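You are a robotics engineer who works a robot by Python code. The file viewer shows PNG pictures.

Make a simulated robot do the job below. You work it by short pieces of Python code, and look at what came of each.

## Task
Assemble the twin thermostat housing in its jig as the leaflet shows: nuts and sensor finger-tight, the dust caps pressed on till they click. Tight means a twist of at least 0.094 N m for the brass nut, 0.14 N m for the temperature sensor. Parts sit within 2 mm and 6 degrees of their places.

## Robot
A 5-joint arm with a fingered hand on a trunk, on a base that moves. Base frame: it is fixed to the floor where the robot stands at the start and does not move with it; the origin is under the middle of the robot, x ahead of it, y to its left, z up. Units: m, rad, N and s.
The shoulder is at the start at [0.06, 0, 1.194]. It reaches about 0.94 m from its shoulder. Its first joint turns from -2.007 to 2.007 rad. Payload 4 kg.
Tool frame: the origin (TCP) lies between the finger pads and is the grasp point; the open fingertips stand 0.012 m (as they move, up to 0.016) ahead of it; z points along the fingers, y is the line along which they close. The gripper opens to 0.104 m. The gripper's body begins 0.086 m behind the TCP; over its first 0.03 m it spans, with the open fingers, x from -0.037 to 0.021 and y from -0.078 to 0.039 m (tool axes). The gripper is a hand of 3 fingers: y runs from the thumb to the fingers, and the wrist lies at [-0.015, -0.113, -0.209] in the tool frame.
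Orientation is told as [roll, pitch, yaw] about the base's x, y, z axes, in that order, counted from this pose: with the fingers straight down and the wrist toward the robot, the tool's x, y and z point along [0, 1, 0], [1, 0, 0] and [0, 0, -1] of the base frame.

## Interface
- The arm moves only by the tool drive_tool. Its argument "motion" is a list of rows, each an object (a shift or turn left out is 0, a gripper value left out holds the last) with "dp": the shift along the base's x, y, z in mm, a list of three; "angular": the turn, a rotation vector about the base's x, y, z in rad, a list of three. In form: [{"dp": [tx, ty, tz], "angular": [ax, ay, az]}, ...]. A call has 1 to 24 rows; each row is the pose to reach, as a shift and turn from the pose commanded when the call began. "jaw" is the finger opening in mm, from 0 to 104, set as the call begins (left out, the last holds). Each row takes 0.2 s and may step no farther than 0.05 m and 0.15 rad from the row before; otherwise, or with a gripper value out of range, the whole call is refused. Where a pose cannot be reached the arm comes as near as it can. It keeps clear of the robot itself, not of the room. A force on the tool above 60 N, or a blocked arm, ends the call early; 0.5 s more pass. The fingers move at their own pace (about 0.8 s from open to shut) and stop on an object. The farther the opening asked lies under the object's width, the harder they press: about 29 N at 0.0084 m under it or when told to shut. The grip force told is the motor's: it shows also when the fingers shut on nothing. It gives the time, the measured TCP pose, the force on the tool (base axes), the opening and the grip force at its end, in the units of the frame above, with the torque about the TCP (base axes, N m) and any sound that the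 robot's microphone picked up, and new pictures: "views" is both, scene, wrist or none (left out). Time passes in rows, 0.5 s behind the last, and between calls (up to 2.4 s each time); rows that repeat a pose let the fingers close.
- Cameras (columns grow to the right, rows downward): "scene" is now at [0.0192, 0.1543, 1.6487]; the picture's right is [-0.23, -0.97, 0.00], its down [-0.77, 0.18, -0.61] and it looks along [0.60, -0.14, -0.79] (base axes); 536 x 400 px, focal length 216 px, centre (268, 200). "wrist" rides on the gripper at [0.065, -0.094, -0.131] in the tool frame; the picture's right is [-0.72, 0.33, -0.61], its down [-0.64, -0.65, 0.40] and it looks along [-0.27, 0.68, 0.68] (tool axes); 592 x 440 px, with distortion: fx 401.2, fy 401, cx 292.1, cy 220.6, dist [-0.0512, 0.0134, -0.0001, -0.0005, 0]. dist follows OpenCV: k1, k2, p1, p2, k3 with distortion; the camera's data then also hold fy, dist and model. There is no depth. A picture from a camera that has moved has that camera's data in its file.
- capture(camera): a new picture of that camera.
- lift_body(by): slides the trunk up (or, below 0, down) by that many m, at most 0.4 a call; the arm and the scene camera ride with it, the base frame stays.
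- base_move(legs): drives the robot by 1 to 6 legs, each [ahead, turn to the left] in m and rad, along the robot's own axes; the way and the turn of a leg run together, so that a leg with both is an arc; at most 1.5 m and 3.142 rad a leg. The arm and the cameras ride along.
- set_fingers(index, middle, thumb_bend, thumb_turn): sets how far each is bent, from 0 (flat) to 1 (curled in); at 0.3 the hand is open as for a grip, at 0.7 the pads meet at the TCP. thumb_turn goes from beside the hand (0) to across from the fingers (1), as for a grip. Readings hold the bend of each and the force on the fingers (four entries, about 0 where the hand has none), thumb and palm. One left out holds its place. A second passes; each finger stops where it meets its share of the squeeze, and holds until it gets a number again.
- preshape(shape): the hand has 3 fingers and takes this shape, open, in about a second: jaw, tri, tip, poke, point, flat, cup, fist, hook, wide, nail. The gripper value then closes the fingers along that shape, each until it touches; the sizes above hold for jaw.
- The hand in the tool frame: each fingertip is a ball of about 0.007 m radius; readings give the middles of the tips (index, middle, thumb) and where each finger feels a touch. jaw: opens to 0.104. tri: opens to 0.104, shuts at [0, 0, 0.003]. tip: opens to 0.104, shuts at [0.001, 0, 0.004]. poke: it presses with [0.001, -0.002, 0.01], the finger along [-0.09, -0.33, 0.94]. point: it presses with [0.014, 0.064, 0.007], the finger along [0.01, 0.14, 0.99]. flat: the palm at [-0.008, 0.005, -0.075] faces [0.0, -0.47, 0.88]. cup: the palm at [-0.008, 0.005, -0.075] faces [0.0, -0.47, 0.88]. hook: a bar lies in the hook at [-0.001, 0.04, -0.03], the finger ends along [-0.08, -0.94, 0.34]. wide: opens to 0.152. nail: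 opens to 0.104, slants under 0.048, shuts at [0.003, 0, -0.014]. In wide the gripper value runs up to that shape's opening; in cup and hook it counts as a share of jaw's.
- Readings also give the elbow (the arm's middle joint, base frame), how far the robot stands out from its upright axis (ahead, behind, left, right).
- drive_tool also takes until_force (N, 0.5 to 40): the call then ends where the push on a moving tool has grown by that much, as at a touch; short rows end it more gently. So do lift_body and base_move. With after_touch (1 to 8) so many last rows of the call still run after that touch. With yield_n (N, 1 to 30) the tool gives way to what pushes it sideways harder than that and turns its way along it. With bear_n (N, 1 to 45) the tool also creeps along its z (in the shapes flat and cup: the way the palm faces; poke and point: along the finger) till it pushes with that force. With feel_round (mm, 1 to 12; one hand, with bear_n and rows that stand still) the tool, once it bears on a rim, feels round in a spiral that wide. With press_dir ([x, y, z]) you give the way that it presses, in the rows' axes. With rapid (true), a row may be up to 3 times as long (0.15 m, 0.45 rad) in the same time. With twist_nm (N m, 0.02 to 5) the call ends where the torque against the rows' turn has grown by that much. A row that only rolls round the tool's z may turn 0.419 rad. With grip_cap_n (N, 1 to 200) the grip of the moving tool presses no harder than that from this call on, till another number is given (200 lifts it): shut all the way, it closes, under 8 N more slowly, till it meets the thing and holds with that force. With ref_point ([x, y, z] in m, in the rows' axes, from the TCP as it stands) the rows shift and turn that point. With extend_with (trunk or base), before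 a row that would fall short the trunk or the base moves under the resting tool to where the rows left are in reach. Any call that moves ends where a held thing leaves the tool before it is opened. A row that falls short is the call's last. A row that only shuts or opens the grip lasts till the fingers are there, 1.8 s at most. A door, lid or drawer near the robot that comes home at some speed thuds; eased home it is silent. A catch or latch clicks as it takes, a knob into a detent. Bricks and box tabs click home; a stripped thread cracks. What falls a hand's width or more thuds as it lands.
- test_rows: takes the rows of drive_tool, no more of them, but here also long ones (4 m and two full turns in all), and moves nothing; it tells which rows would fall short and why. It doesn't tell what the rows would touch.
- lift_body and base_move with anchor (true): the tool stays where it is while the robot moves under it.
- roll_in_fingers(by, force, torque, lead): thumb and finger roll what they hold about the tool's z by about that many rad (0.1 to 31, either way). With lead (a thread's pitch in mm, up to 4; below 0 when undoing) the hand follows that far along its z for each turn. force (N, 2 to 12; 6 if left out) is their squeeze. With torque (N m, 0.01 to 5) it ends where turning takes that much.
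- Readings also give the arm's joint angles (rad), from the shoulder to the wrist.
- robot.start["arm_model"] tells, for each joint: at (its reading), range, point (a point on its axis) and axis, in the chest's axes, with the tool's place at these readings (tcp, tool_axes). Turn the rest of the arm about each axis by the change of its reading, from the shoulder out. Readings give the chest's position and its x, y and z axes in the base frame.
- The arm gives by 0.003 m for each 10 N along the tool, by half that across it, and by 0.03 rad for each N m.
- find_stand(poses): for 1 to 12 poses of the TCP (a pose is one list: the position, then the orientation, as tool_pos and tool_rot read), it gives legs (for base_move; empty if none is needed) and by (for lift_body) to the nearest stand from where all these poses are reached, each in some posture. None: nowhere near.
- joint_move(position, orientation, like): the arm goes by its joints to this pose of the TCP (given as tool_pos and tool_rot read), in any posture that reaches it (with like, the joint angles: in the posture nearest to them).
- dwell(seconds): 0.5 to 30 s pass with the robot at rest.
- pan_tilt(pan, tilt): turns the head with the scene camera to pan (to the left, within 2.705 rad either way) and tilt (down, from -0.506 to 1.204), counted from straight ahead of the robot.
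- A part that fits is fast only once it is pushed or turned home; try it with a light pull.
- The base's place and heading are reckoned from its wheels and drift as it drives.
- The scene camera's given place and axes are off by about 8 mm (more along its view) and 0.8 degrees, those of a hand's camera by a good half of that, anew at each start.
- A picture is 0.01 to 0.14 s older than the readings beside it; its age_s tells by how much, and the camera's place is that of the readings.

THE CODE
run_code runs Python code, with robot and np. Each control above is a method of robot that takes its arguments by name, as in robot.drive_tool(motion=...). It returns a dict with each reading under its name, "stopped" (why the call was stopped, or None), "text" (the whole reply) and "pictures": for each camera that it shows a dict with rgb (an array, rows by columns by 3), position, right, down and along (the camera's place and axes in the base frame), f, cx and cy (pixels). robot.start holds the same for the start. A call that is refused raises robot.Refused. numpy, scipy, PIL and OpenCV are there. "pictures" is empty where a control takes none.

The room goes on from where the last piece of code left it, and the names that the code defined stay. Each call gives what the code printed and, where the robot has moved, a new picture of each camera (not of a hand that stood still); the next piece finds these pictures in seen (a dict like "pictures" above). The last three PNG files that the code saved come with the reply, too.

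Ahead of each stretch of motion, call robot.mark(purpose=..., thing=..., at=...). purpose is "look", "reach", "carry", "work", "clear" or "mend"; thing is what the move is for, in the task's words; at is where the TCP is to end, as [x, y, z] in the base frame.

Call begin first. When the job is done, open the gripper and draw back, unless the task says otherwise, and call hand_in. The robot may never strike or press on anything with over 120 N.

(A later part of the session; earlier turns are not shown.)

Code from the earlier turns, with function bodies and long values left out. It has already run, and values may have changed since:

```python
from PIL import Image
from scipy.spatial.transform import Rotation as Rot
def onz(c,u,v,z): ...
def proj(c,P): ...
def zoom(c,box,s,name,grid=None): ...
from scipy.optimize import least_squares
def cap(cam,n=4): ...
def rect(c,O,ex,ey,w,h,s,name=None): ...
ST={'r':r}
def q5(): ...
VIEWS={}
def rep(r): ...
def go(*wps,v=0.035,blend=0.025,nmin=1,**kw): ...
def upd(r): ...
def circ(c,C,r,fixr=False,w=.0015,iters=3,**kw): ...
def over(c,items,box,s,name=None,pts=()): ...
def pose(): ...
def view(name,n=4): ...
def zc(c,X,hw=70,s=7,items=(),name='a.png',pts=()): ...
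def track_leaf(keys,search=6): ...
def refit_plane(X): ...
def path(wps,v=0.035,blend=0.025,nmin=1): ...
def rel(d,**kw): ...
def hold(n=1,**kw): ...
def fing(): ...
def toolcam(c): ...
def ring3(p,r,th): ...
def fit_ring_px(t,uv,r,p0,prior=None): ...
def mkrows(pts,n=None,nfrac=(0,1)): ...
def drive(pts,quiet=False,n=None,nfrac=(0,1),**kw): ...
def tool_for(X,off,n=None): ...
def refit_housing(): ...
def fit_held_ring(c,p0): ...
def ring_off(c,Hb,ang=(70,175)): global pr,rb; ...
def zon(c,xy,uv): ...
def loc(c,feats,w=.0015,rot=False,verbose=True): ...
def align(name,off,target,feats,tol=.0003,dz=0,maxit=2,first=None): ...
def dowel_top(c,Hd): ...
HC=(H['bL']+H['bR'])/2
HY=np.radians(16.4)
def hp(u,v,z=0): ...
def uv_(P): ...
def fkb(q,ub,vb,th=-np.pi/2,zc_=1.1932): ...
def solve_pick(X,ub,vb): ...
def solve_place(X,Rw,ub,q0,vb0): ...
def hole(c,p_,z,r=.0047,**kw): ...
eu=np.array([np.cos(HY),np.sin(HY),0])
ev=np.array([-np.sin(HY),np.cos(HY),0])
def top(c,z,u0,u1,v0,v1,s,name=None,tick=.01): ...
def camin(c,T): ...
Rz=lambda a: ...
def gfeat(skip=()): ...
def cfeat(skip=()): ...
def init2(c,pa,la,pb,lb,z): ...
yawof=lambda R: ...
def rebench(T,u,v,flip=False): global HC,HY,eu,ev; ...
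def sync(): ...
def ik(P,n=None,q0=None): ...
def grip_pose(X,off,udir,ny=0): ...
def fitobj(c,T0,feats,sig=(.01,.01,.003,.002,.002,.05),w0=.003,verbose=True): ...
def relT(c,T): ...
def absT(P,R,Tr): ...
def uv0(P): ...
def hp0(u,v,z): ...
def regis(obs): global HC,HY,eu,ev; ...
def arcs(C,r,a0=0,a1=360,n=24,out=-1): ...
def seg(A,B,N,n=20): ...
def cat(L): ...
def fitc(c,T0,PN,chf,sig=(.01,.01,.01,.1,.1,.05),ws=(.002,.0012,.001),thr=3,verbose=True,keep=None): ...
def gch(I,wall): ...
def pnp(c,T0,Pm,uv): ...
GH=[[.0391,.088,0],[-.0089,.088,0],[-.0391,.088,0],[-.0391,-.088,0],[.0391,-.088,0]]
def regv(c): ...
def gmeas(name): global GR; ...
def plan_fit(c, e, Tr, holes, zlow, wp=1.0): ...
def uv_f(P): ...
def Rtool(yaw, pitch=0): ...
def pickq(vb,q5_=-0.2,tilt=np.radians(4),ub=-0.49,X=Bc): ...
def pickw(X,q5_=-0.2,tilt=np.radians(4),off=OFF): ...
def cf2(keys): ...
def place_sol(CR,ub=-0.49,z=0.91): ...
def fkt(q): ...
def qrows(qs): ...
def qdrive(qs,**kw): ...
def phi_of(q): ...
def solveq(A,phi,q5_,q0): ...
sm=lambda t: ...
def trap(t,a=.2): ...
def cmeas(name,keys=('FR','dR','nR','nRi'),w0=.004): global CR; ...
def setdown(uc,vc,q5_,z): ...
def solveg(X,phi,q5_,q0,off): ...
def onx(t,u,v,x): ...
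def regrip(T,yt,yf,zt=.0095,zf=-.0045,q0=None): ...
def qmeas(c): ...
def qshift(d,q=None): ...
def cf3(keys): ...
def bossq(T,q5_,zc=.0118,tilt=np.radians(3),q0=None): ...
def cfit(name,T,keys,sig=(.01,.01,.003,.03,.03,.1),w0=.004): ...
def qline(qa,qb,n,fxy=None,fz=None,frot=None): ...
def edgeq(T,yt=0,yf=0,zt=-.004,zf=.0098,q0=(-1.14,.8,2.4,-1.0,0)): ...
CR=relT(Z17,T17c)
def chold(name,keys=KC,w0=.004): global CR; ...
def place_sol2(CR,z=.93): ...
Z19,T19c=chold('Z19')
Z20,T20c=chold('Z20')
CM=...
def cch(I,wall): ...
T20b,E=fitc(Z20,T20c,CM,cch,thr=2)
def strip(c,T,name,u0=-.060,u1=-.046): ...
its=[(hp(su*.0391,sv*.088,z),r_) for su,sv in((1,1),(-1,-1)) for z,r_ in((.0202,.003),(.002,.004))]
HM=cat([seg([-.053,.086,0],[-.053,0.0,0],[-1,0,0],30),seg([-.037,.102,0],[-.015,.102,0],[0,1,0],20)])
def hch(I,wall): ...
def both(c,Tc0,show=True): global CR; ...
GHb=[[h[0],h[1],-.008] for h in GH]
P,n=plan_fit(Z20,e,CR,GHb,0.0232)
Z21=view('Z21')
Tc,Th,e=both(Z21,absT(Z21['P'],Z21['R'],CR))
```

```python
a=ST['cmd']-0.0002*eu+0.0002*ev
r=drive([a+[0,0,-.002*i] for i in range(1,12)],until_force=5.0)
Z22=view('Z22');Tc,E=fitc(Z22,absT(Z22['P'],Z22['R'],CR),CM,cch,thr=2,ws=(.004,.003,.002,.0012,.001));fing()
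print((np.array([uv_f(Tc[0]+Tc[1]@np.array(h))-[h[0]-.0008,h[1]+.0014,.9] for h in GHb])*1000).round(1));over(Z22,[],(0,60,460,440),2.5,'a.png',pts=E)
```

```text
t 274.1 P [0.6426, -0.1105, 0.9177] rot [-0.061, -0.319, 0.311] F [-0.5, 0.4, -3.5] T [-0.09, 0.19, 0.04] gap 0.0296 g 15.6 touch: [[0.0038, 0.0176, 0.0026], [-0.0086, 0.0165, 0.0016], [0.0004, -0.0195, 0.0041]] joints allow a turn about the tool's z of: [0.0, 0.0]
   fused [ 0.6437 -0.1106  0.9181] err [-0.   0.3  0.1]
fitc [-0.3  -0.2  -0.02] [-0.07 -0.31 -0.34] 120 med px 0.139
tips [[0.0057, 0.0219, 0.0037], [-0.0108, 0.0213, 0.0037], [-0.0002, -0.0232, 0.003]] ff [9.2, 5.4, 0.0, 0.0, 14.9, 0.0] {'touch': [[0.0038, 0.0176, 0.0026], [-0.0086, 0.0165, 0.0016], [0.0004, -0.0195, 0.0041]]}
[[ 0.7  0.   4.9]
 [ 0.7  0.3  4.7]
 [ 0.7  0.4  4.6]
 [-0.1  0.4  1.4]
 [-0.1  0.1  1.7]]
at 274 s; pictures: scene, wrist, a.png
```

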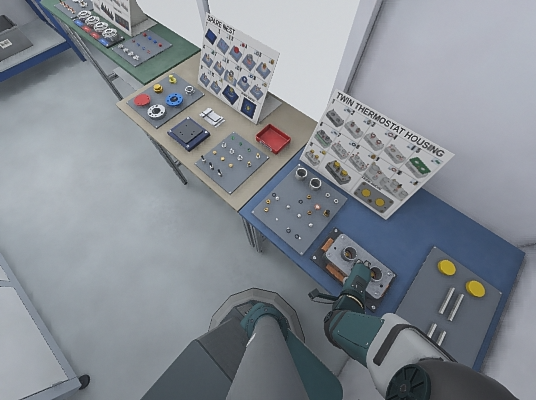

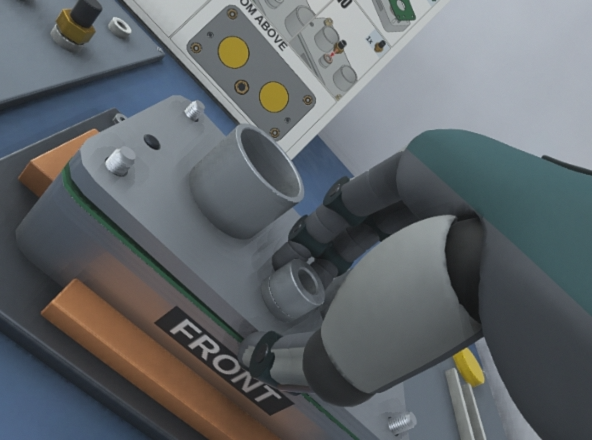

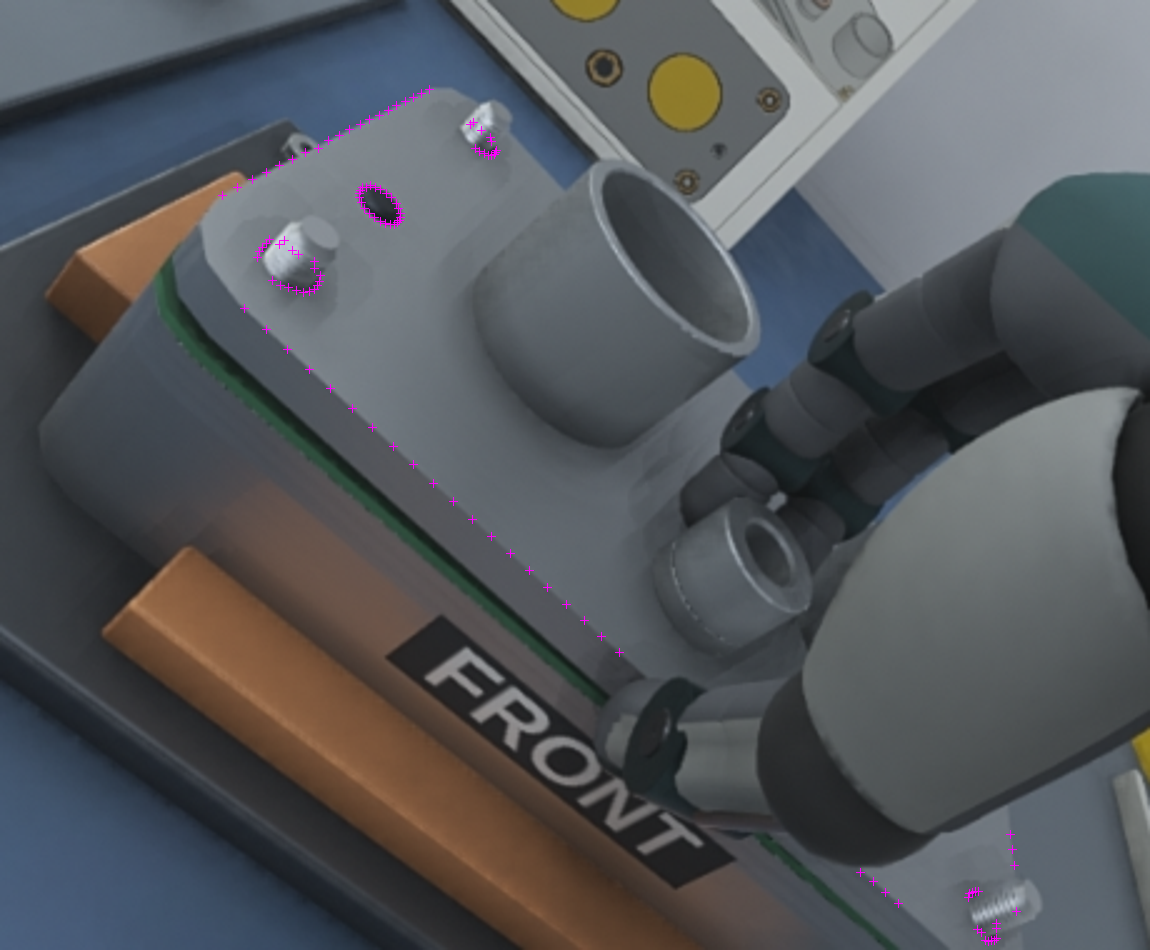

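```python
a=ST['cmd']
robot.mark(purpose='work',thing='cover',at=(a+[0,0,-.003]).tolist())
r=drive([a+[0,0,-.0012*i] for i in range(1,5)],until_force=8.0)
robot.mark(purpose='clear',thing='cover',at=(a+[0,0,.04]).tolist())
r=hold(2,jaw=44);fing()
Z23=view('Z23');Tc,E=fitc(Z23,(hp(-.0008,.0014,.010),Rz(HY)),CM,cch,thr=2,ws=(.003,.002,.0012,.001))
print((np.array([uv_f(Tc[0]+Tc[1]@np.array(h))-[h[0]-.0008,h[1]+.0014,.9] for h in GHb])*1000).round(1));zoom(Z23,(0,60,460,440),2.5,'a.png')
```

```text
t 275.8 P [0.6448, -0.1104, 0.917] rot [-0.063, -0.317, 0.308] F [0.2, 0.1, -1.7] T [-0.09, 0.16, -0.01] gap 0.0296 g 15.7 touch: [[0.0047, 0.0176, 0.0025], [-0.0092, 0.0166, 0.002], [0.0011, -0.0187, 0.0042]] joints allow a turn about the tool's z of: [0.0, 0.0] stopped in row 4: the force on the tool changed by as much as was asked; the commanded pose now lies on the row's line, as far along as the tool got
   fused [ 0.6443 -0.1106  0.917 ] err [0. 0. 0.]
t 277.0 P [0.642, -0.1116, 0.9147] rot [-0.064, -0.321, 0.308] F [-0.4, 0.0, 0.1] T [0.0, 0.04, 0.03] gap 0.0445 g 0.0 mean force: [-0.24, 0.05, -0.23] joints allow a turn about the tool's z of: [0.0, 0.0]
   fused [ 0.6429 -0.1117  0.9154] err [-1.5 -1.1 -1.6]
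tips [[0.006, 0.0287, 0.004], [-0.0108, 0.0291, 0.0041], [0.0003, -0.03, 0.0031]] ff [0.0, 0.0, 0.0, 0.1, 0.0, 0.0] {}
fitc [-0.18 -0.84 -0.36] [ 0.15 -0.1  -0.48] 113 med px 0.121
[[ 0.4 -1.1  1.9]
 [ 0.4 -0.7  1.8]
 [ 0.4 -0.4  1.7]
 [-1.1 -0.4  1.4]
 [-1.1 -1.1  1.6]]
at 277 s; pictures: scene, wrist, a.png
```

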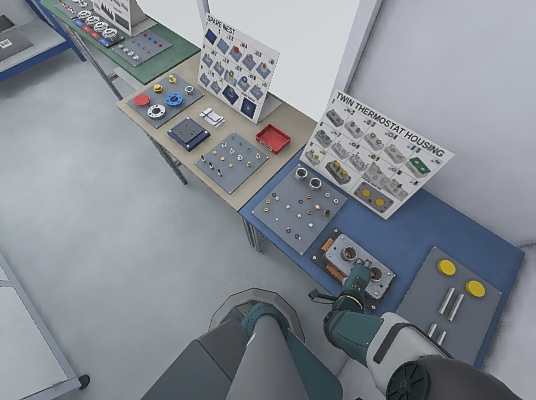

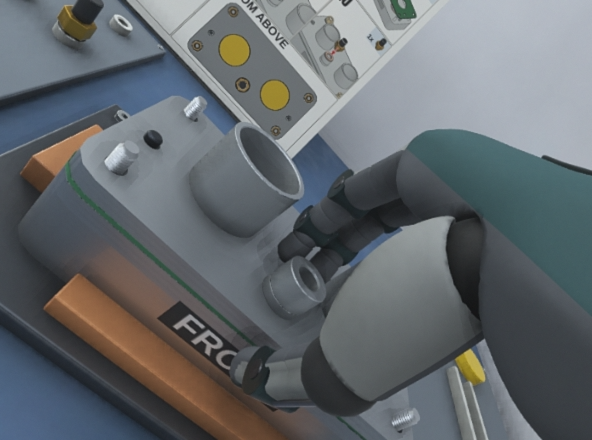

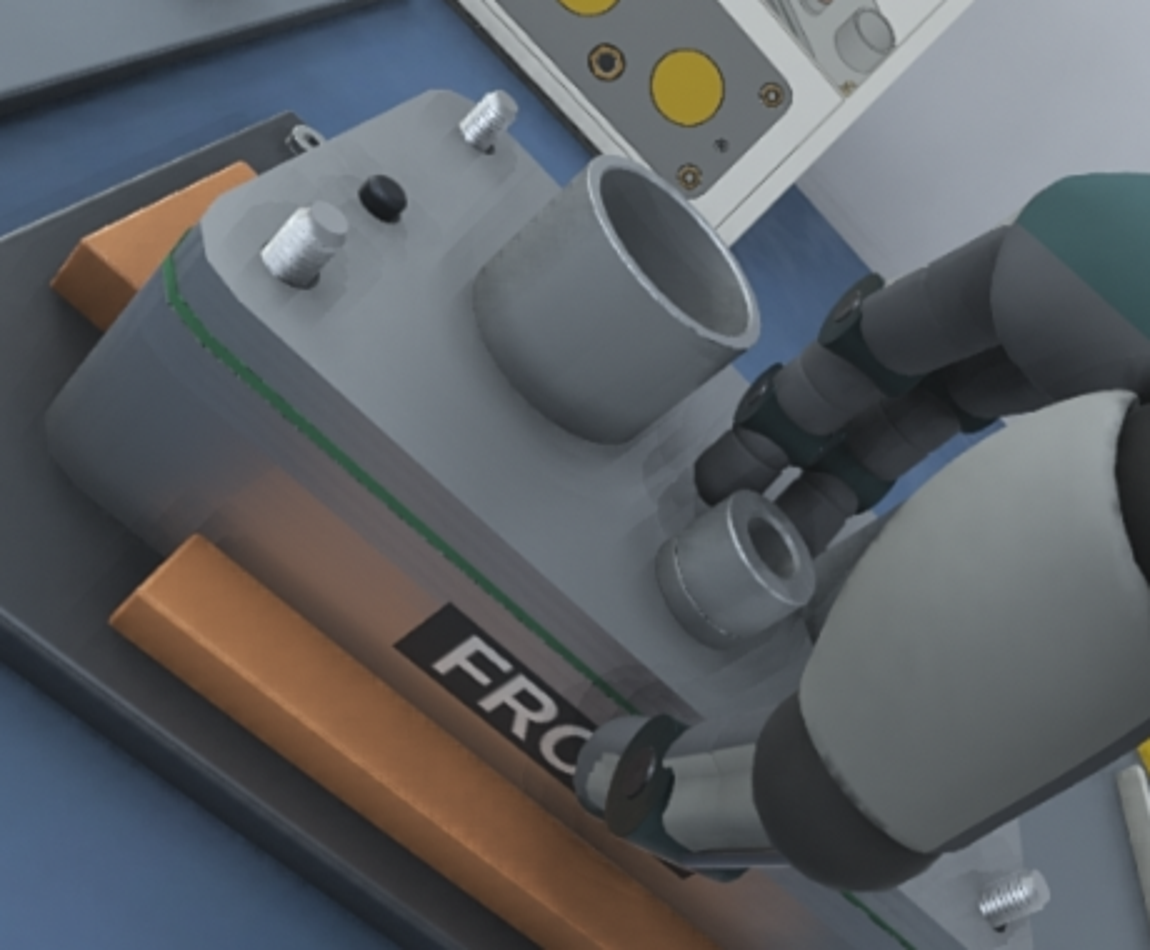

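```python
S=cap('scene',6);zoom(S,(240,150,370,270),8,'a.png',grid=10)
zoom(VIEWS['C'],(0,100,330,400),3.5,'b.png',grid=20)
C_=VIEWS['C']
for nm,p,z in(('nutA',(54,187),.864),('nutB',(46,231),.864),('w1',(177,330),.86),('w2',(205,194),.86),('w3',(82,155),.86),('post',(103,173),.868),('post',(160,216),.868),('post',(212,255),.868),('post',(261,290),.868)): print(nm,uv0(onz(C_,*p,z)))
for nm,P_ in(('sensor',(0.720,0.111)),('cu',(0.7063,0.1504)),('nut',(0.6676,0.148)),('nut',(0.7063,0.203)),('w',(0.5744,0.098))): print(nm,uv0(P_))
```

```text
nutA [-0.0142  0.3813]
nutB [-0.0449  0.3639]
w1 [-0.0506  0.2479]
w2 [0.0724 0.2885]
w3 [0.0251 0.3856]
post [0.0181 0.3638]
post [0.0178 0.3094]
post [0.0175 0.2554]
post [0.0186 0.2005]
sensor [0.096  0.1836]
cu [0.094  0.2253]
nut [0.0562 0.2339]
nut [0.1088 0.2757]
w [-0.0473  0.2123]
at 277 s; pictures: a.png, b.png
```

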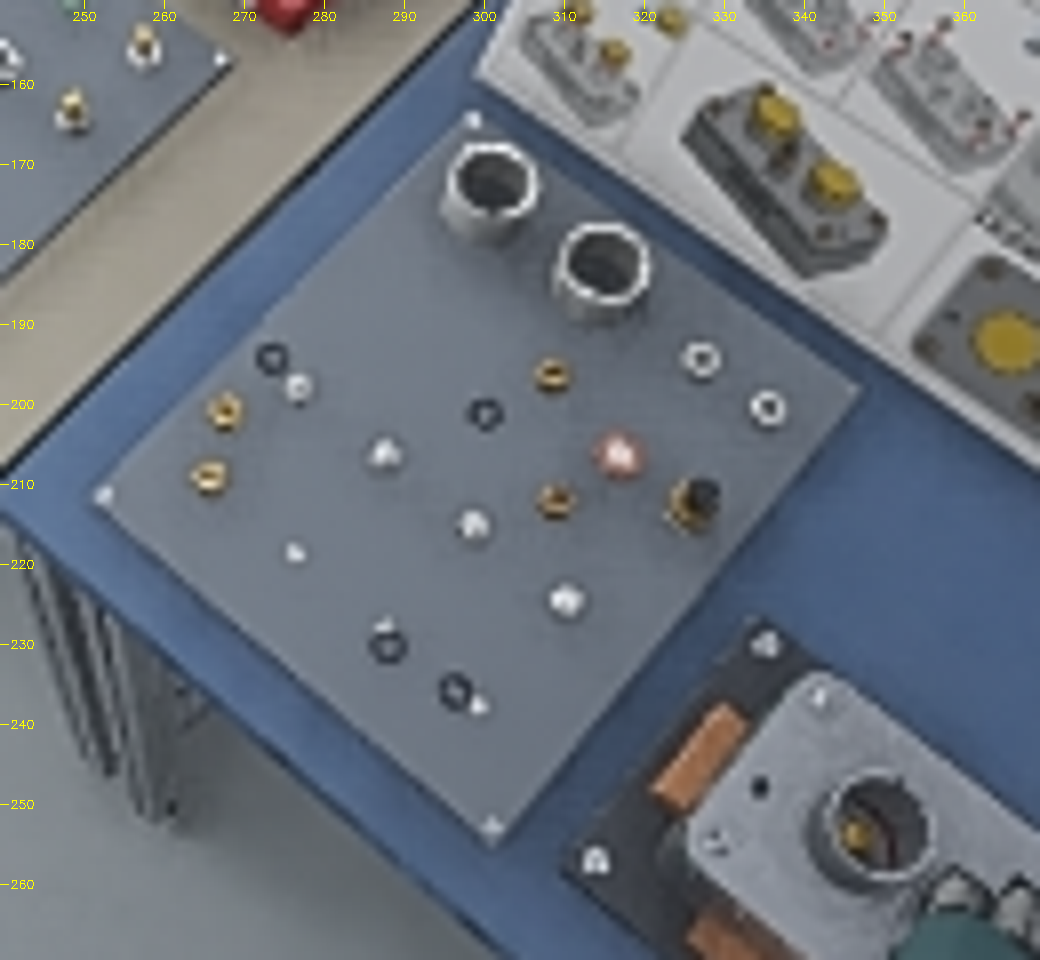

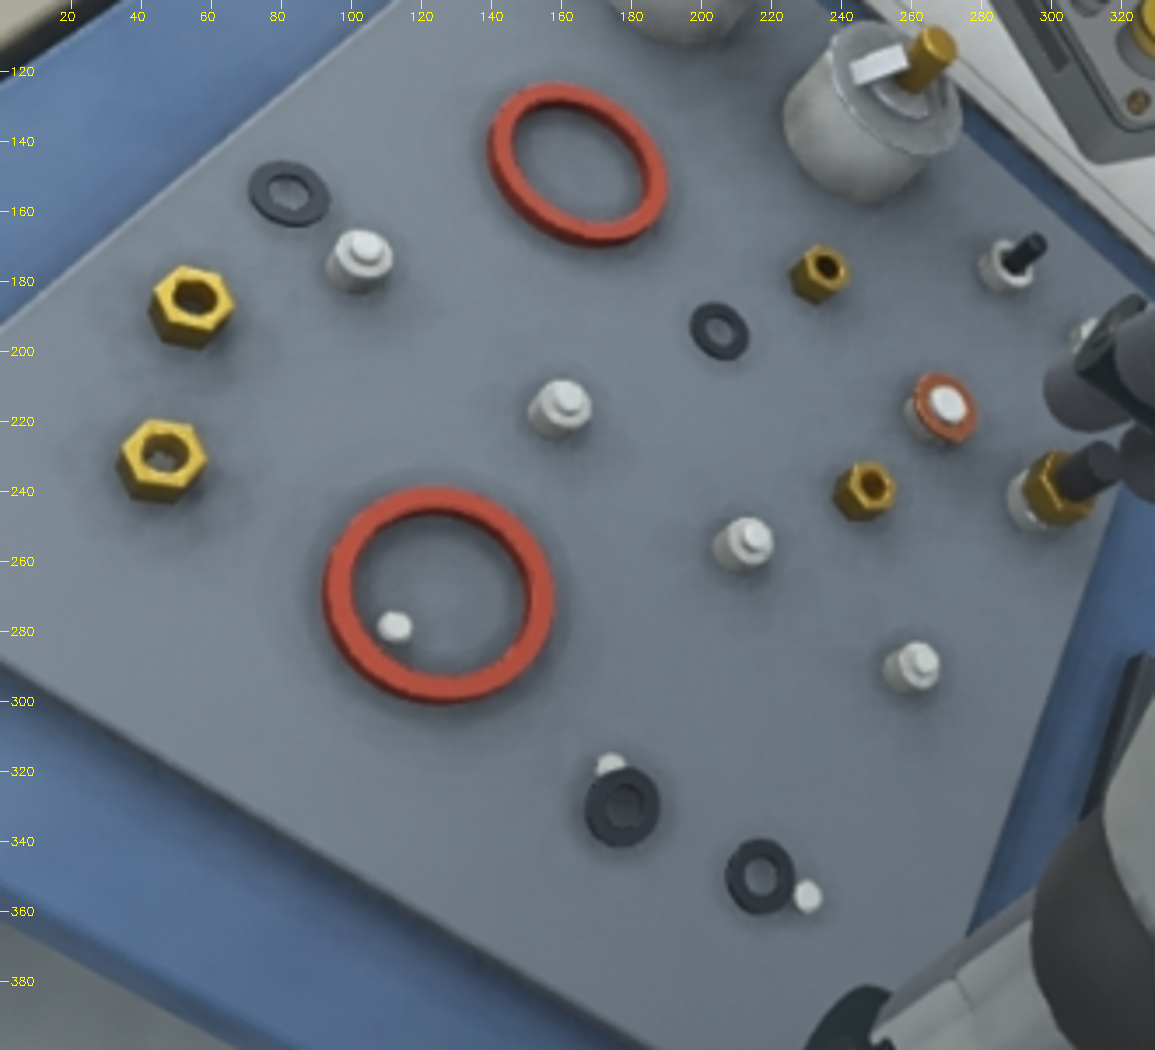

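```python
ub,vb=uv_(np.r_[ST['r']['robot x, y, heading'][:2],0])[:2];print(ub,vb,np.degrees(ST['r']['robot x, y, heading'][2]-HY))
def azq(u,v,z,vb):
    def f(q):
        P,R=fkb(q,ub,vb,th=np.radians(-90.3));return np.r_[P-[u,v,z],.3*R[0,2],.3*R[1,2]]
    s=least_squares(f,[-1.5,.7,2.2,-.5,0]);R=fkb(s.x,ub,vb,th=np.radians(-90.3))[1];return round(s.x[0],2),round(np.degrees(np.arctan2(R[1,1],R[0,1]))),round(s.x[2],2)
IT={'wa':(-.0473,.2123),'wb':(-.0506,.2479),'wc':(.0724,.2885),'wd':(.0251,.3856),'nA':(-.0142,.3813),'nB':(-.0449,.3639),'nC':(.0562,.2339),'nD':(.1088,.2757),'cu':(.094,.2253),'sensor':(.096,.1836),'BL':(.0391,.088),'FL':(-.0391,.088),'FR':(-.0391,-.088),'BR':(.0391,-.088),'boss':(-.028,0),'cap1':(.21,-.245),'cap2':(.208,-.345)}
for v_ in(0.125,0.14,0.29,0.31):
    print(v_,{k:azq(*p,.86 if abs(p[1])>.1 else .91,v_) for k,p in IT.items()})
```

```text
-0.4952 0.0585 -90.28517021995434
0.125 {'wa': (np.float64(-1.86), 16, np.float64(2.21)), 'wb': (np.float64(-1.93), 21, np.float64(2.18)), 'wc': (np.float64(-1.93), 20, np.float64(1.71)), 'wd': (np.float64(-2.1), 30, np.float64(1.71)), 'nA': (np.float64(-2.13), 32, np.float64(1.85)), 'nB': (np.float64(-2.13), 32, np.float64(1.98)), 'nC': (np.float64(-1.85), 16, np.float64(1.84)), 'nD': (np.float64(-1.89), 18, np.float64(1.59)), 'cu': (np.float64(-1.82), 14, np.float64(1.71)), 'sensor': (np.float64(-1.75), 10, np.float64(1.74)), 'BL': (np.float64(-1.59), 1, np.float64(2.04)), 'FL': (np.float64(-1.59), 1, np.float64(2.3)), 'FR': (np.float64(-1.22), -20, np.float64(2.22)), 'BR': (np.float64(-1.27), -18, np.float64(1.96)), 'boss': (np.float64(-1.41), -10, np.float64(2.26)), 'cap1': (np.float64(-1.14), -25, np.float64(0.8)), 'cap2': (np.float64(-1.03), -31, np.float64(0.21))}
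0.14 {'wa': (np.float64(-1.83), 15, np.float64(2.22)), 'wb': (np.float64(-1.91), 19, np.float64(2.2)), 'wc': (np.float64(-1.9), 19, np.float64(1.73)), 'wd': (np.float64(-2.08), 29, np.float64(1.74)), 'nA': (np.float64(-2.11), 31, np.float64(1.88)), 'nB': (np.float64(-2.11), 31, np.float64(2.01)), 'nC': (np.float64(-1.82), 14, np.float64(1.86)), 'nD': (np.float64(-1.87), 17, np.float64(1.61)), 'cu': (np.float64(-1.79), 12, np.float64(1.72)), 'sensor': (np.float64(-1.72), 9, np.float64(1.75)), 'BL': (np.float64(-1.56), -1, np.float64(2.04)), 'FL': (np.float64(-1.56), -1, np.float64(2.31)), 'FR': (np.float64(-1.19), -22, np.float64(2.21)), 'BR': (np.float64(-1.24), -19, np.float64(1.95)), 'boss': (np.float64(-1.38), -12, np.float64(2.25)), 'cap1': (np.float64(-1.13), -26, np.float64(0.74)), 'cap2': (np.float64(-1.01), -32, np.float64(0.21))}
0.29 {'wa': (np.float64(-1.5), -4, np.float64(2.28)), 'wb': (np.float64(-1.58), 0, np.float64(2.29)), 'wc': (np.float64(-1.65), 4, np.float64(1.87)), 'wd': (np.float64(-1.84), 15, np.float64(1.97)), 'nA': (np.float64(-1.85), 16, np.float64(2.1)), 'nB': (np.float64(-1.83), 15, np.float64(2.22)), 'nC': (np.float64(-1.56), -1, np.float64(1.94)), 'nD': (np.float64(-1.63), 3, np.float64(1.73)), 'cu': (np.float64(-1.54), -2, np.float64(1.79)), 'sensor': (np.float64(-1.47), -6, np.float64(1.78)), 'BL': (np.float64(-1.29), -16, np.float64(1.97)), 'FL': (np.float64(-1.24), -19, np.float64(2.24)), 'FR': (np.float64(-0.94), -36, np.float64(1.96)), 'BR': (np.float64(-1.02), -32, np.float64(1.7)), 'boss': (np.float64(-1.09), -28, np.float64(2.09)), 'cap1': (np.float64(-0.96), -35, np.float64(0.21)), 'cap2': (np.float64(-0.87), -41, np.float64(0.21))}
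0.31 {'wa': (np.float64(-1.46), -7, np.float64(2.28)), 'wb': (np.float64(-1.54), -2, np.float64(2.3)), 'wc': (np.float64(-1.62), 2, np.float64(1.87)), 'wd': (np.float64(-1.8), 13, np.float64(1.99)), 'nA': (np.float64(-1.81), 14, np.float64(2.12)), 'nB': (np.float64(-1.79), 12, np.float64(2.23)), 'nC': (np.float64(-1.52), -3, np.float64(1.94)), 'nD': (np.float64(-1.59), 1, np.float64(1.73)), 'cu': (np.float64(-1.51), -4, np.float64(1.79)), 'sensor': (np.float64(-1.44), -8, np.float64(1.77)), 'BL': (np.float64(-1.26), -18, np.float64(1.95)), 'FL': (np.float64(-1.2), -21, np.float64(2.21)), 'FR': (np.float64(-0.91), -38, np.float64(1.92)), 'BR': (np.float64(-0.99), -34, np.float64(1.66)), 'boss': (np.float64(-1.06), -30, np.float64(2.06)), 'cap1': (np.float64(-0.95), -37, np.float64(0.21)), 'cap2': (np.float64(-0.86), -42, np.float64(0.21))}
at 277 s; pictures: none, as the robot has not moved
```

```python
tg=hp(-0.06,0.135,0.055)
robot.mark(purpose='clear',thing='cover',at=tg.tolist())
r=go(ST['cmd']+[0,0,0.052],hp(-0.055,0.08,0.072),tg,v=0.025,blend=.03,n=[0,0,1],nfrac=(.25,.9))
robot.mark(purpose='reach',thing='black washer',at=hp(-0.047,0.212,-0.045).tolist())
r=upd(robot.preshape(shape='nail'));rep(r)
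r=upd(robot.base_move(legs=[[-0.04,0]]));rep(r);sync();print(r['robot x, y, heading'])
A1v=view('A1');zoom(A1v,(0,0,592,440),2,'a.png',grid=50)
```

```text
t 279.1 P [0.5919, -0.0105, 0.9622] rot [-0.009, -0.06, 0.506] F [0.2, -0.2, 0.5] T [0.01, 0.01, 0.0] gap 0.0444 g 0.1 out of reach, approached as far as the arm can: row 8 (row 8: the arm would meet the robot's body; short by 0.004 m and 0.017 rad) joints allow a turn about the tool's z of: [0.0, 0.0]
   fused [ 0.5929 -0.0097  0.9625] err [  6.5 -20.1   7.5]
t 280.0 P [0.592, -0.0083, 0.9625] rot [-0.009, -0.061, 0.505] F [-0.8, -0.2, 0.4] T [0.0, 0.03, 0.04] gap 0.0914 g 0.0
t 281.4 P [0.5822, 0.0302, 0.9609] rot [-0.008, -0.059, 0.506] F [0.0, 1.0, -0.5] T [-0.03, -0.01, 0.0] gap 0.0914 g 0.0
[0.1807, -0.1396, -1.306]
at 284 s; pictures: scene, wrist, a.png
```

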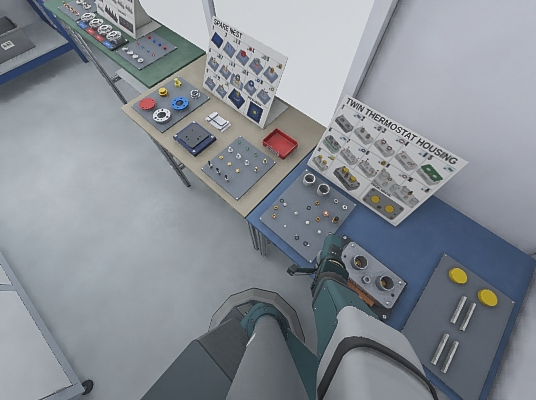

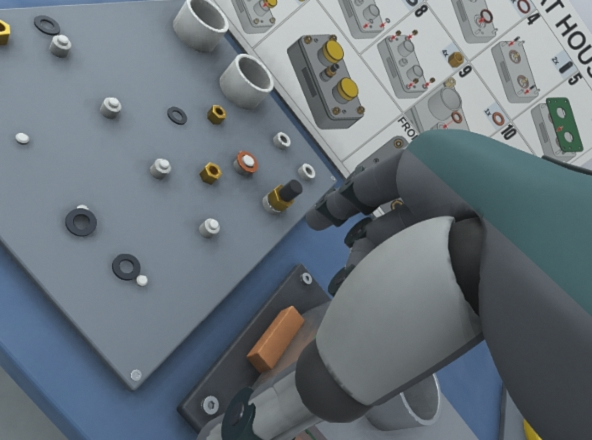

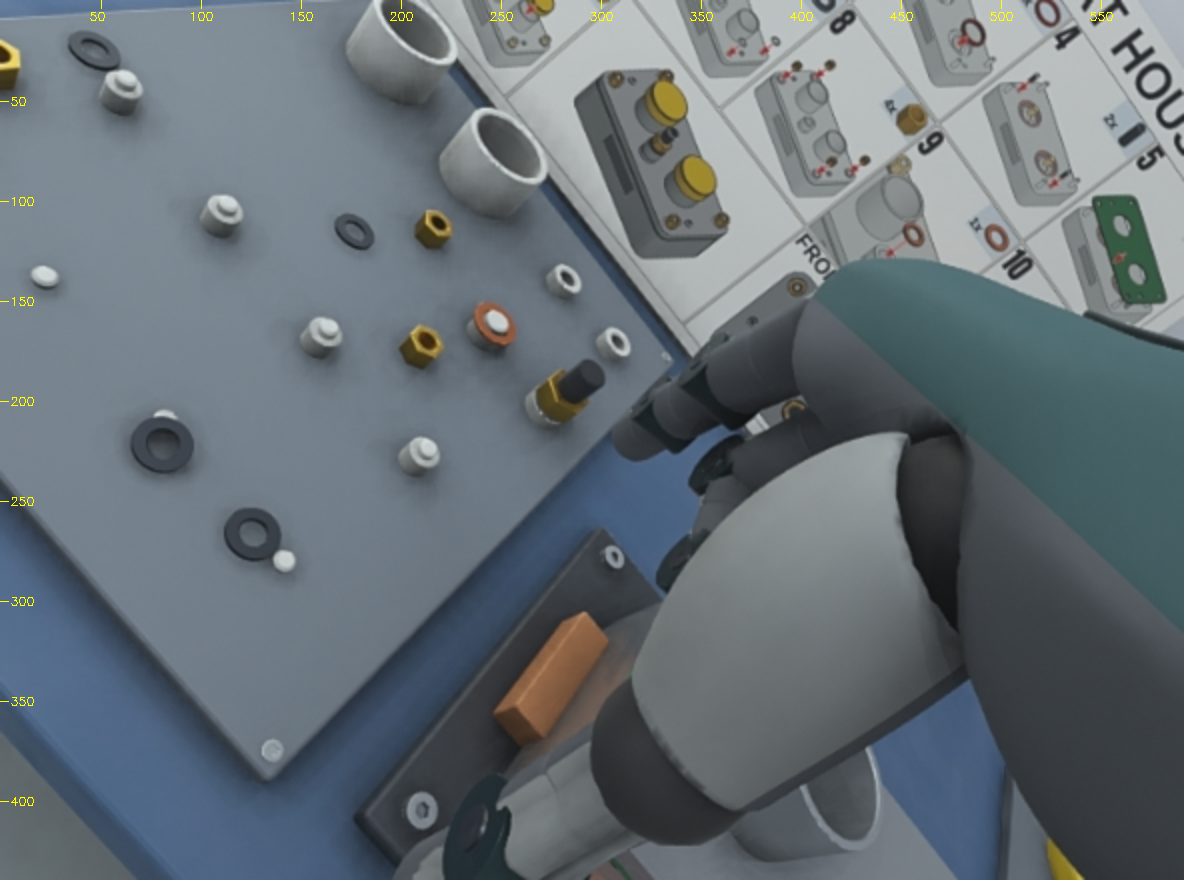

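```python
print(q5())
def tr(P,n=(0,0,1)):
    q0,R0_,e=ik(ST['cmd']);q,R,e=ik(P,n)
    t=robot.test_rows(motion=[{'dp':((P-ST['cmd'])*1000).tolist(),'angular':Rot.from_matrix(R@R0_.T).as_rotvec().tolist()}])['text'];return q.round(2),round(e,4),t.split('\n')[0][:170]
for u in(-.047,.056):
    for v in(.16,.18,.2,.212,.234):
        print(u,v,*tr(hp(u,v,-.045)))
```

```text
[-1.803  0.424  2.393 -0.382 -0.012]
-0.047 0.16 [-1.81  0.78  2.24 -0.52  0.  ] 0.0 would fall short: row 1 (row 1: the arm would meet the robot's body; short by 0.093 m and 0.052 rad; another posture of the arm reaches the last pose; with extend_with th
-0.047 0.18 [-1.85  0.78  2.22 -0.51  0.  ] 0.0 would fall short: row 1 (row 1: the arm would meet the robot's body; short by 0.109 m and 0.07 rad; the last pose is in reach with the trunk moved by 0.05 m; with extend_
-0.047 0.2 [-1.89  0.79  2.2  -0.49  0.  ] 0.0 would fall short: row 1 (row 1: the arm would meet the robot's body; short by 0.117 m and 0.105 rad; the last pose is in reach with the trunk moved by 0.05 m; with extend
-0.047 0.212 [-1.92  0.79  2.19 -0.48  0.  ] 0.0 would fall short: row 1 (row 1: the arm would meet the robot's body; short by 0.122 m and 0.105 rad; the last pose is in reach with the trunk moved by 0.05 m; with extend
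-0.047 0.234 [-1.95  0.8   2.16 -0.46  0.01] 0.0032 would fall short: row 1 (row 1: the arm would meet the robot's body; short by 0.134 m and 0.157 rad; the last pose is in reach with the trunk moved by 0.05 m; with extend
0.056 0.16 [-1.77  0.88  1.9  -0.28  0.  ] 0.0 every row is in reach
0.056 0.18 [-1.8   0.89  1.88 -0.27  0.  ] 0.0 every row is in reach
0.056 0.2 [-1.84  0.9   1.86 -0.26  0.  ] 0.0 would fall short: row 1 (row 1: the arm would meet the robot's body; short by 0.161 m and 0.07 rad; another posture of the arm reaches the last pose; with extend_with the
0.056 0.212 [-1.86  0.9   1.85 -0.25  0.  ] 0.0 would fall short: row 1 (row 1: the arm would meet the robot's body; short by 0.166 m and 0.07 rad; another posture of the arm reaches the last pose; with extend_with the
0.056 0.234 [-1.89  0.91  1.82 -0.24  0.  ] 0.0 would fall short: row 1 (row 1: the arm would meet the robot's body; short by 0.176 m and 0.087 rad; another posture of the arm reaches the last pose; with extend_with th
at 289 s; pictures: scene, wrist
```

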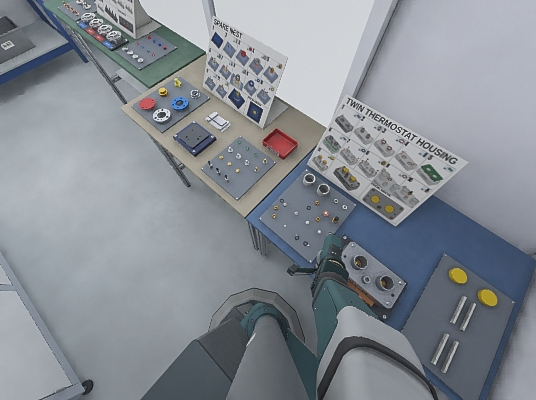

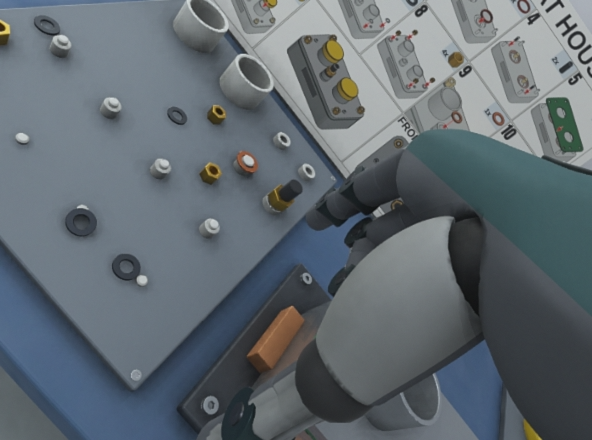

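```python
obs=regv(A1v);print([(uv_(o[1]),o[0]) for o in obs])
d=np.mean([o[1][:2]-hp(*o[0])[:2] for o in obs],0);HC=HC+np.r_[d,0];print(d)
PX={'wa':(126,266.5),'wb':(81,222),'wc':(177,115.5),'wd':(47,25)}
for k,p in PX.items():
    C,rr,m,E=circ(A1v,onz(A1v,*p,.8596),.0085,sign=1);C2,r2,m2,E2=circ(A1v,C,.0043,sign=-1);print(k,uv_(C),round(rr,5),round(m,2),uv_(C2),round(r2,5))
for k,p,z in(('peg_a',(142,280),.861),('peg_b',(82,208),.861),('nC',(211,170),.866),('nD',(217,111),.866),('cu',(248,160),.872),('sensor',(294,188),.89)): print(k,uv_(onz(A1v,*p,z)))
zoom(A1v,(55,195,165,295),9,'a.png',grid=10);zoom(A1v,(190,135,320,225),8,'b.png',grid=10)
print([(k,proj(c,hp0(-.05,.248,.859)).round().tolist()) for k,c in VIEWS.items() if k[0] not in 'XYZ' and k not in('A1','V1','V2') and 0<proj(c,hp0(-.05,.248,.859))[0,0]<592 and 0<proj(c,hp0(-.05,.248,.859))[0,1]<440])
```

```text
[(array([0.0681, 0.1189, 0.8635]), (0.0667, 0.1179)), (array([-0.0649,  0.1192,  0.8635]), (-0.0658, 0.1179))]
[0.0008 0.0014]
wa [-0.0469  0.2127  0.8596] 0.0088 0.08 [-0.0469  0.2128  0.8596] 0.00402
wb [-0.0504  0.2496  0.8596] 0.0093 0.23 [-0.0503  0.2493  0.8596] 0.00419
wc [0.0731 0.2893 0.8596] 0.00902 0.16 [0.0731 0.2893 0.8596] 0.00392
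wd [0.0267 0.3873 0.8596] 0.00923 0.2 [0.0265 0.3875 0.8596] 0.0036
peg_a [-0.0455  0.2004  0.861 ]
peg_b [-0.0449  0.2565  0.861 ]
nC [0.0571 0.2354 0.866 ]
nD [0.1101 0.2774 0.866 ]
cu [0.0936 0.2256 0.872 ]
sensor [0.0956 0.1829 0.89  ]
[('C', [[177.0, 330.0]]), ('S1', [[322.0, 415.0]]), ('S2', [[321.0, 415.0]])]
at 289 s; pictures: a.png, b.png
```

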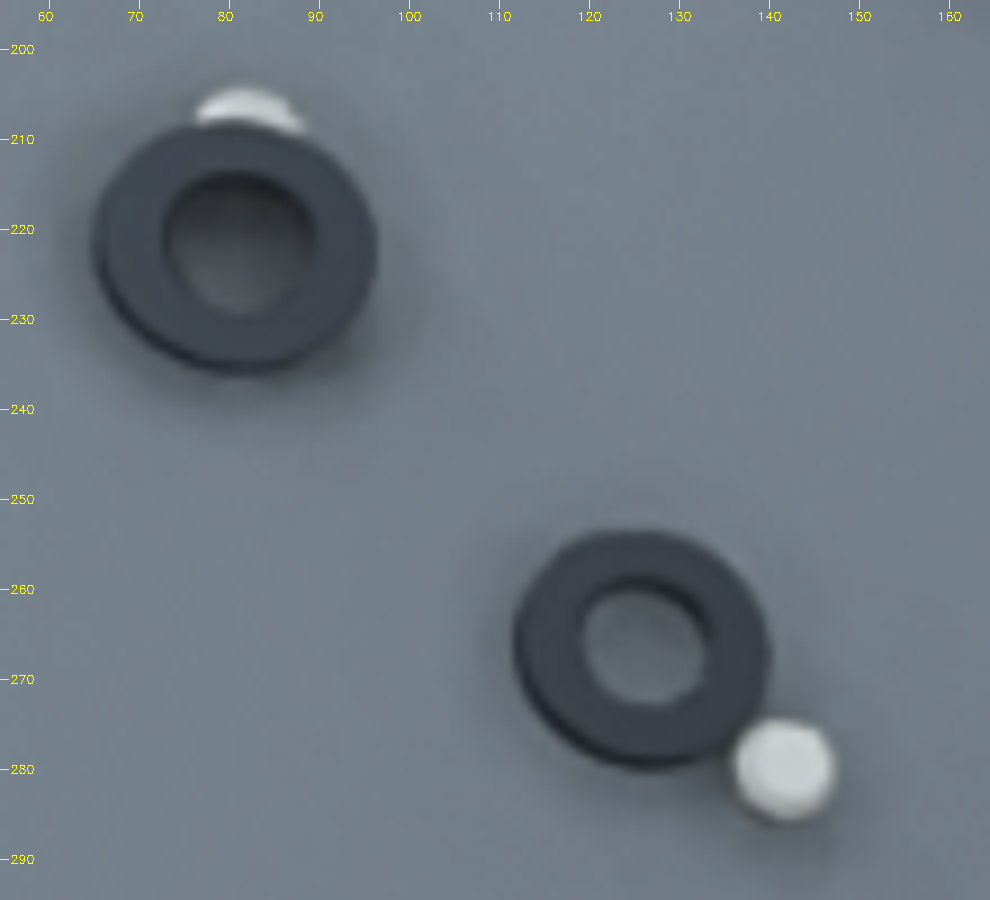

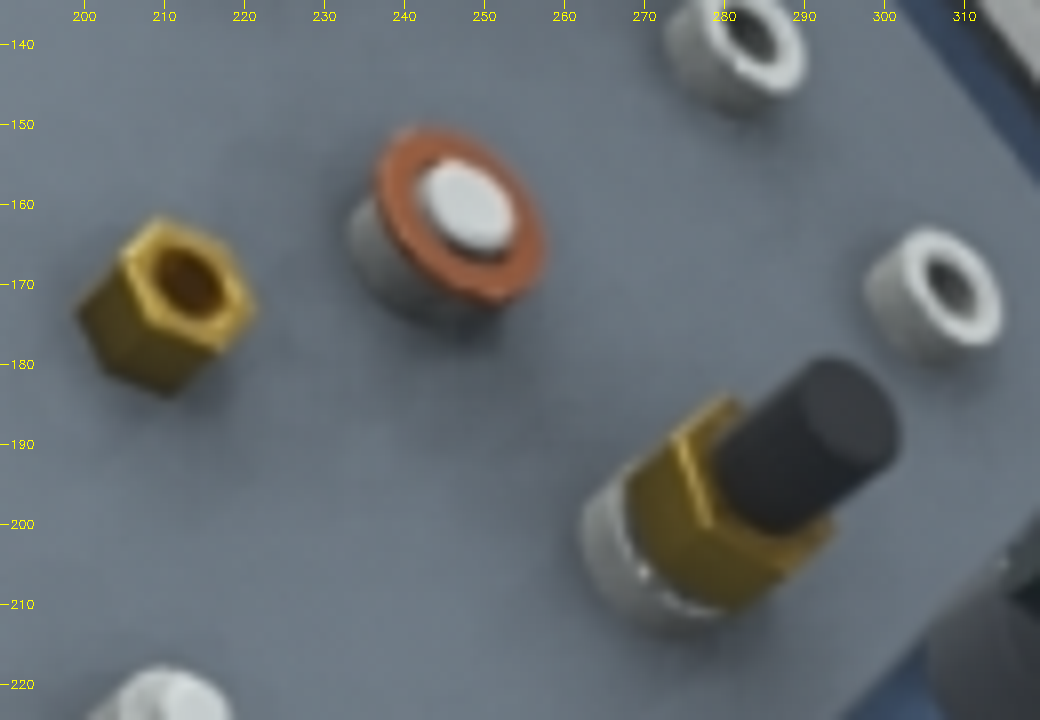

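```python
UV={'wa':(-.0469,.2127),'wb':(-.0506,.2485),'wc':(.0728,.289),'wd':(.026,.3865),'peg_a':(-.0455,.2004)}
r=upd(robot.base_move(legs=[[0,0.22]]));rep(r);sync();print(r['robot x, y, heading'])
A2v=view('A2');zoom(A2v,(0,0,592,440),2,'a.png',grid=50)
def wfit(c,X,r=.0085,w=.003):
    C,rr,m,E=circ(c,np.r_[X[:2],.8588],r+.0003,sign=1,w=w);C2,r2,m2,E2=circ(c,C,.004,sign=-1,w=.001);return C,C2,rr,m
obs=[]
for k in('wa','wc','wd'):
    X=hp(*UV[k],-.0412)
    try:
        C,C2,rr,m=wfit(A2v,X,w=.005);C1,_,_,_=wfit(A1v,X,w=.003);print(k,uv_(C),uv_(C2),rr,m,'before',uv_(C1));obs.append((tuple(uv_f(C1)[:2]),C))
    except Exception as e: print(k,e)
```

```text
t 292.6 P [0.5369, 0.1123, 0.9615] rot [-0.008, -0.06, 0.723] F [0.1, 0.9, -0.3] T [0.03, -0.02, -0.02] gap 0.0914 g 0.1
[0.179, -0.1412, -1.085]
wa [-0.0473  0.2146  0.8588] [-0.0474  0.2147  0.8588] 0.008898827701543271 0.12080908741737839 before [-0.0465  0.2127  0.8588]
wc [0.0728 0.2919 0.8588] [0.0727 0.2918 0.8588] 0.009173921047658757 0.2059283393089674 before [0.074  0.2897 0.8588]
wd [0.0243 0.3888 0.8588] [0.0242 0.3887 0.8588] 0.007804456978890445 0.43360375749458385 before [0.0274 0.3879 0.8588]
at 295 s; pictures: scene, wrist, a.png
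```

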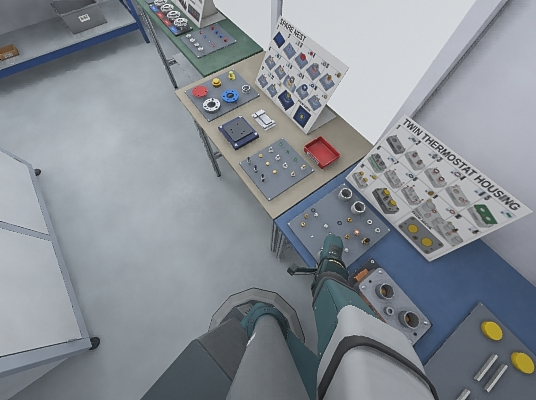

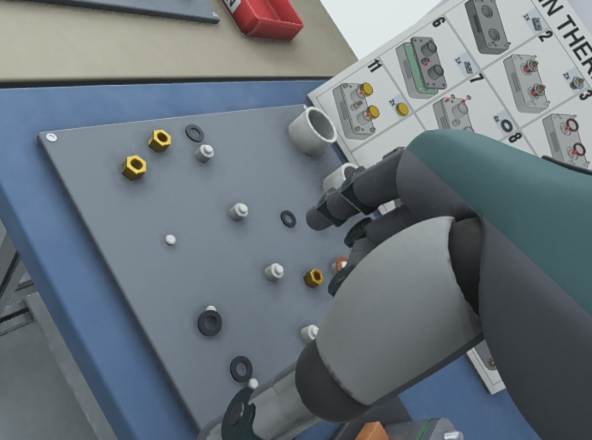

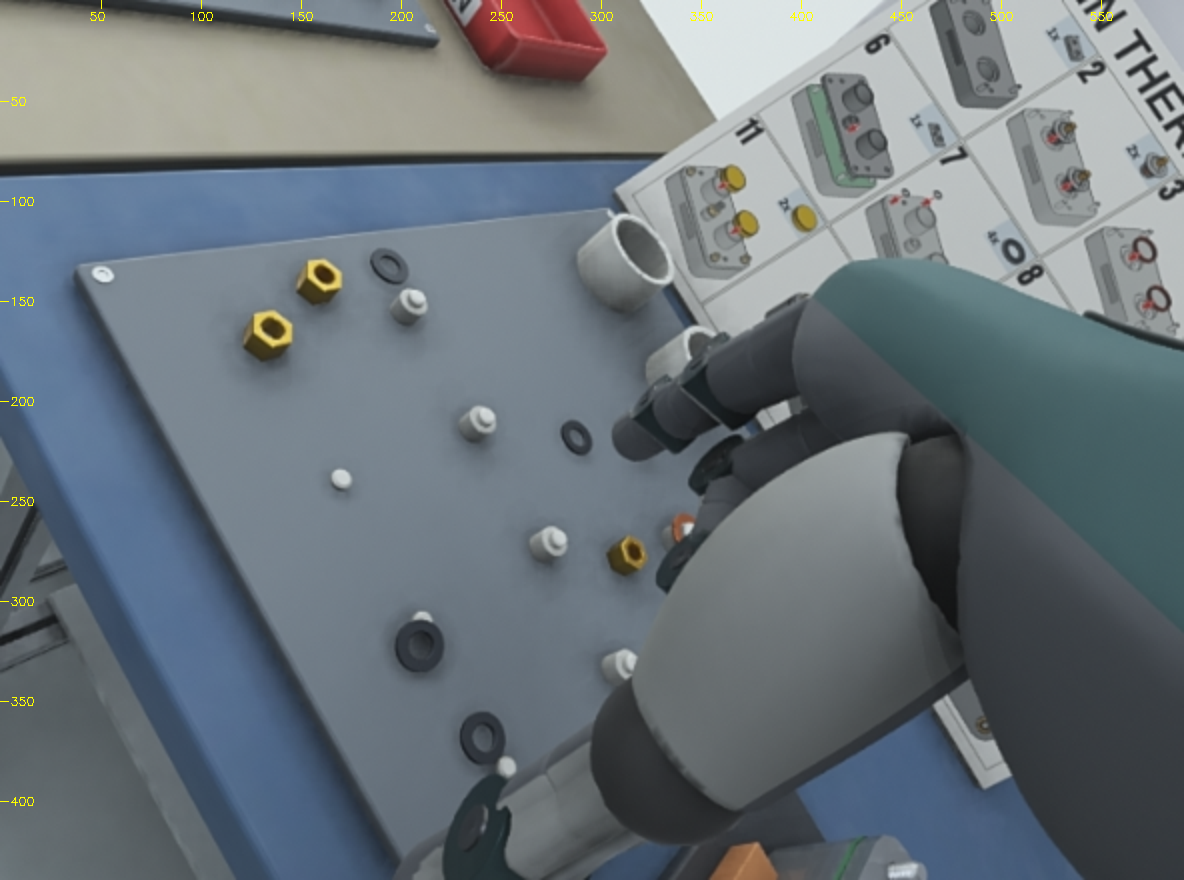

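```python
HC=HC-0.001*eu+0.002*ev
NOFF=np.array([.002,-.001,0])
Xw=obs[0][1].copy();Ph=tool_for(np.r_[Xw[:2],.8595],NOFF,[0,0,1]);print(ik(Ph,[0,0,1])[0])
robot.mark(purpose='reach',thing='black washer',at=Ph.tolist())
r=go(Ph+[0,0,.04],Ph,v=0.02,n=[0,0,1],nfrac=(0,.6),jaw=27);fing()
A3v=view('A3');C,C2,rr,m=wfit(A3v,Xw);print(C,C2,rr,m,'in tool',A3v['R'].T@(C-A3v['P']));zc(A3v,C,70,7,[(C,rr),(C2,.004)])
```

```text
[-1.7045  0.7677  2.2239 -0.4958 -0.    ]
t 297.6 P [0.579, 0.089, 0.857] rot [-0.003, 0.003, 0.619] F [-0.9, -0.3, -0.1] T [0.01, -0.01, 0.01] gap 0.0277 g 0.0 joints allow a turn about the tool's z of: [0.0, 0.0]
   fused [0.58   0.09   0.8588] err [-0.5 -0.8 -0.7]
tips [[0.0021, 0.0199, -0.0134], [-0.009, -0.0047, -0.0475], [0.0025, -0.0215, -0.0148]] ff [0.0, 0.0, 0.1, 0.1, 0.0, 0.0] {}
[0.5789 0.0911 0.8588] [0.5788 0.0913 0.8588] 0.009038780144892188 0.12503936017332734 in tool [0.0018 0.0004 0.0003]
box 211 228 s 7
at 298 s; pictures: scene, wrist, a.png
```

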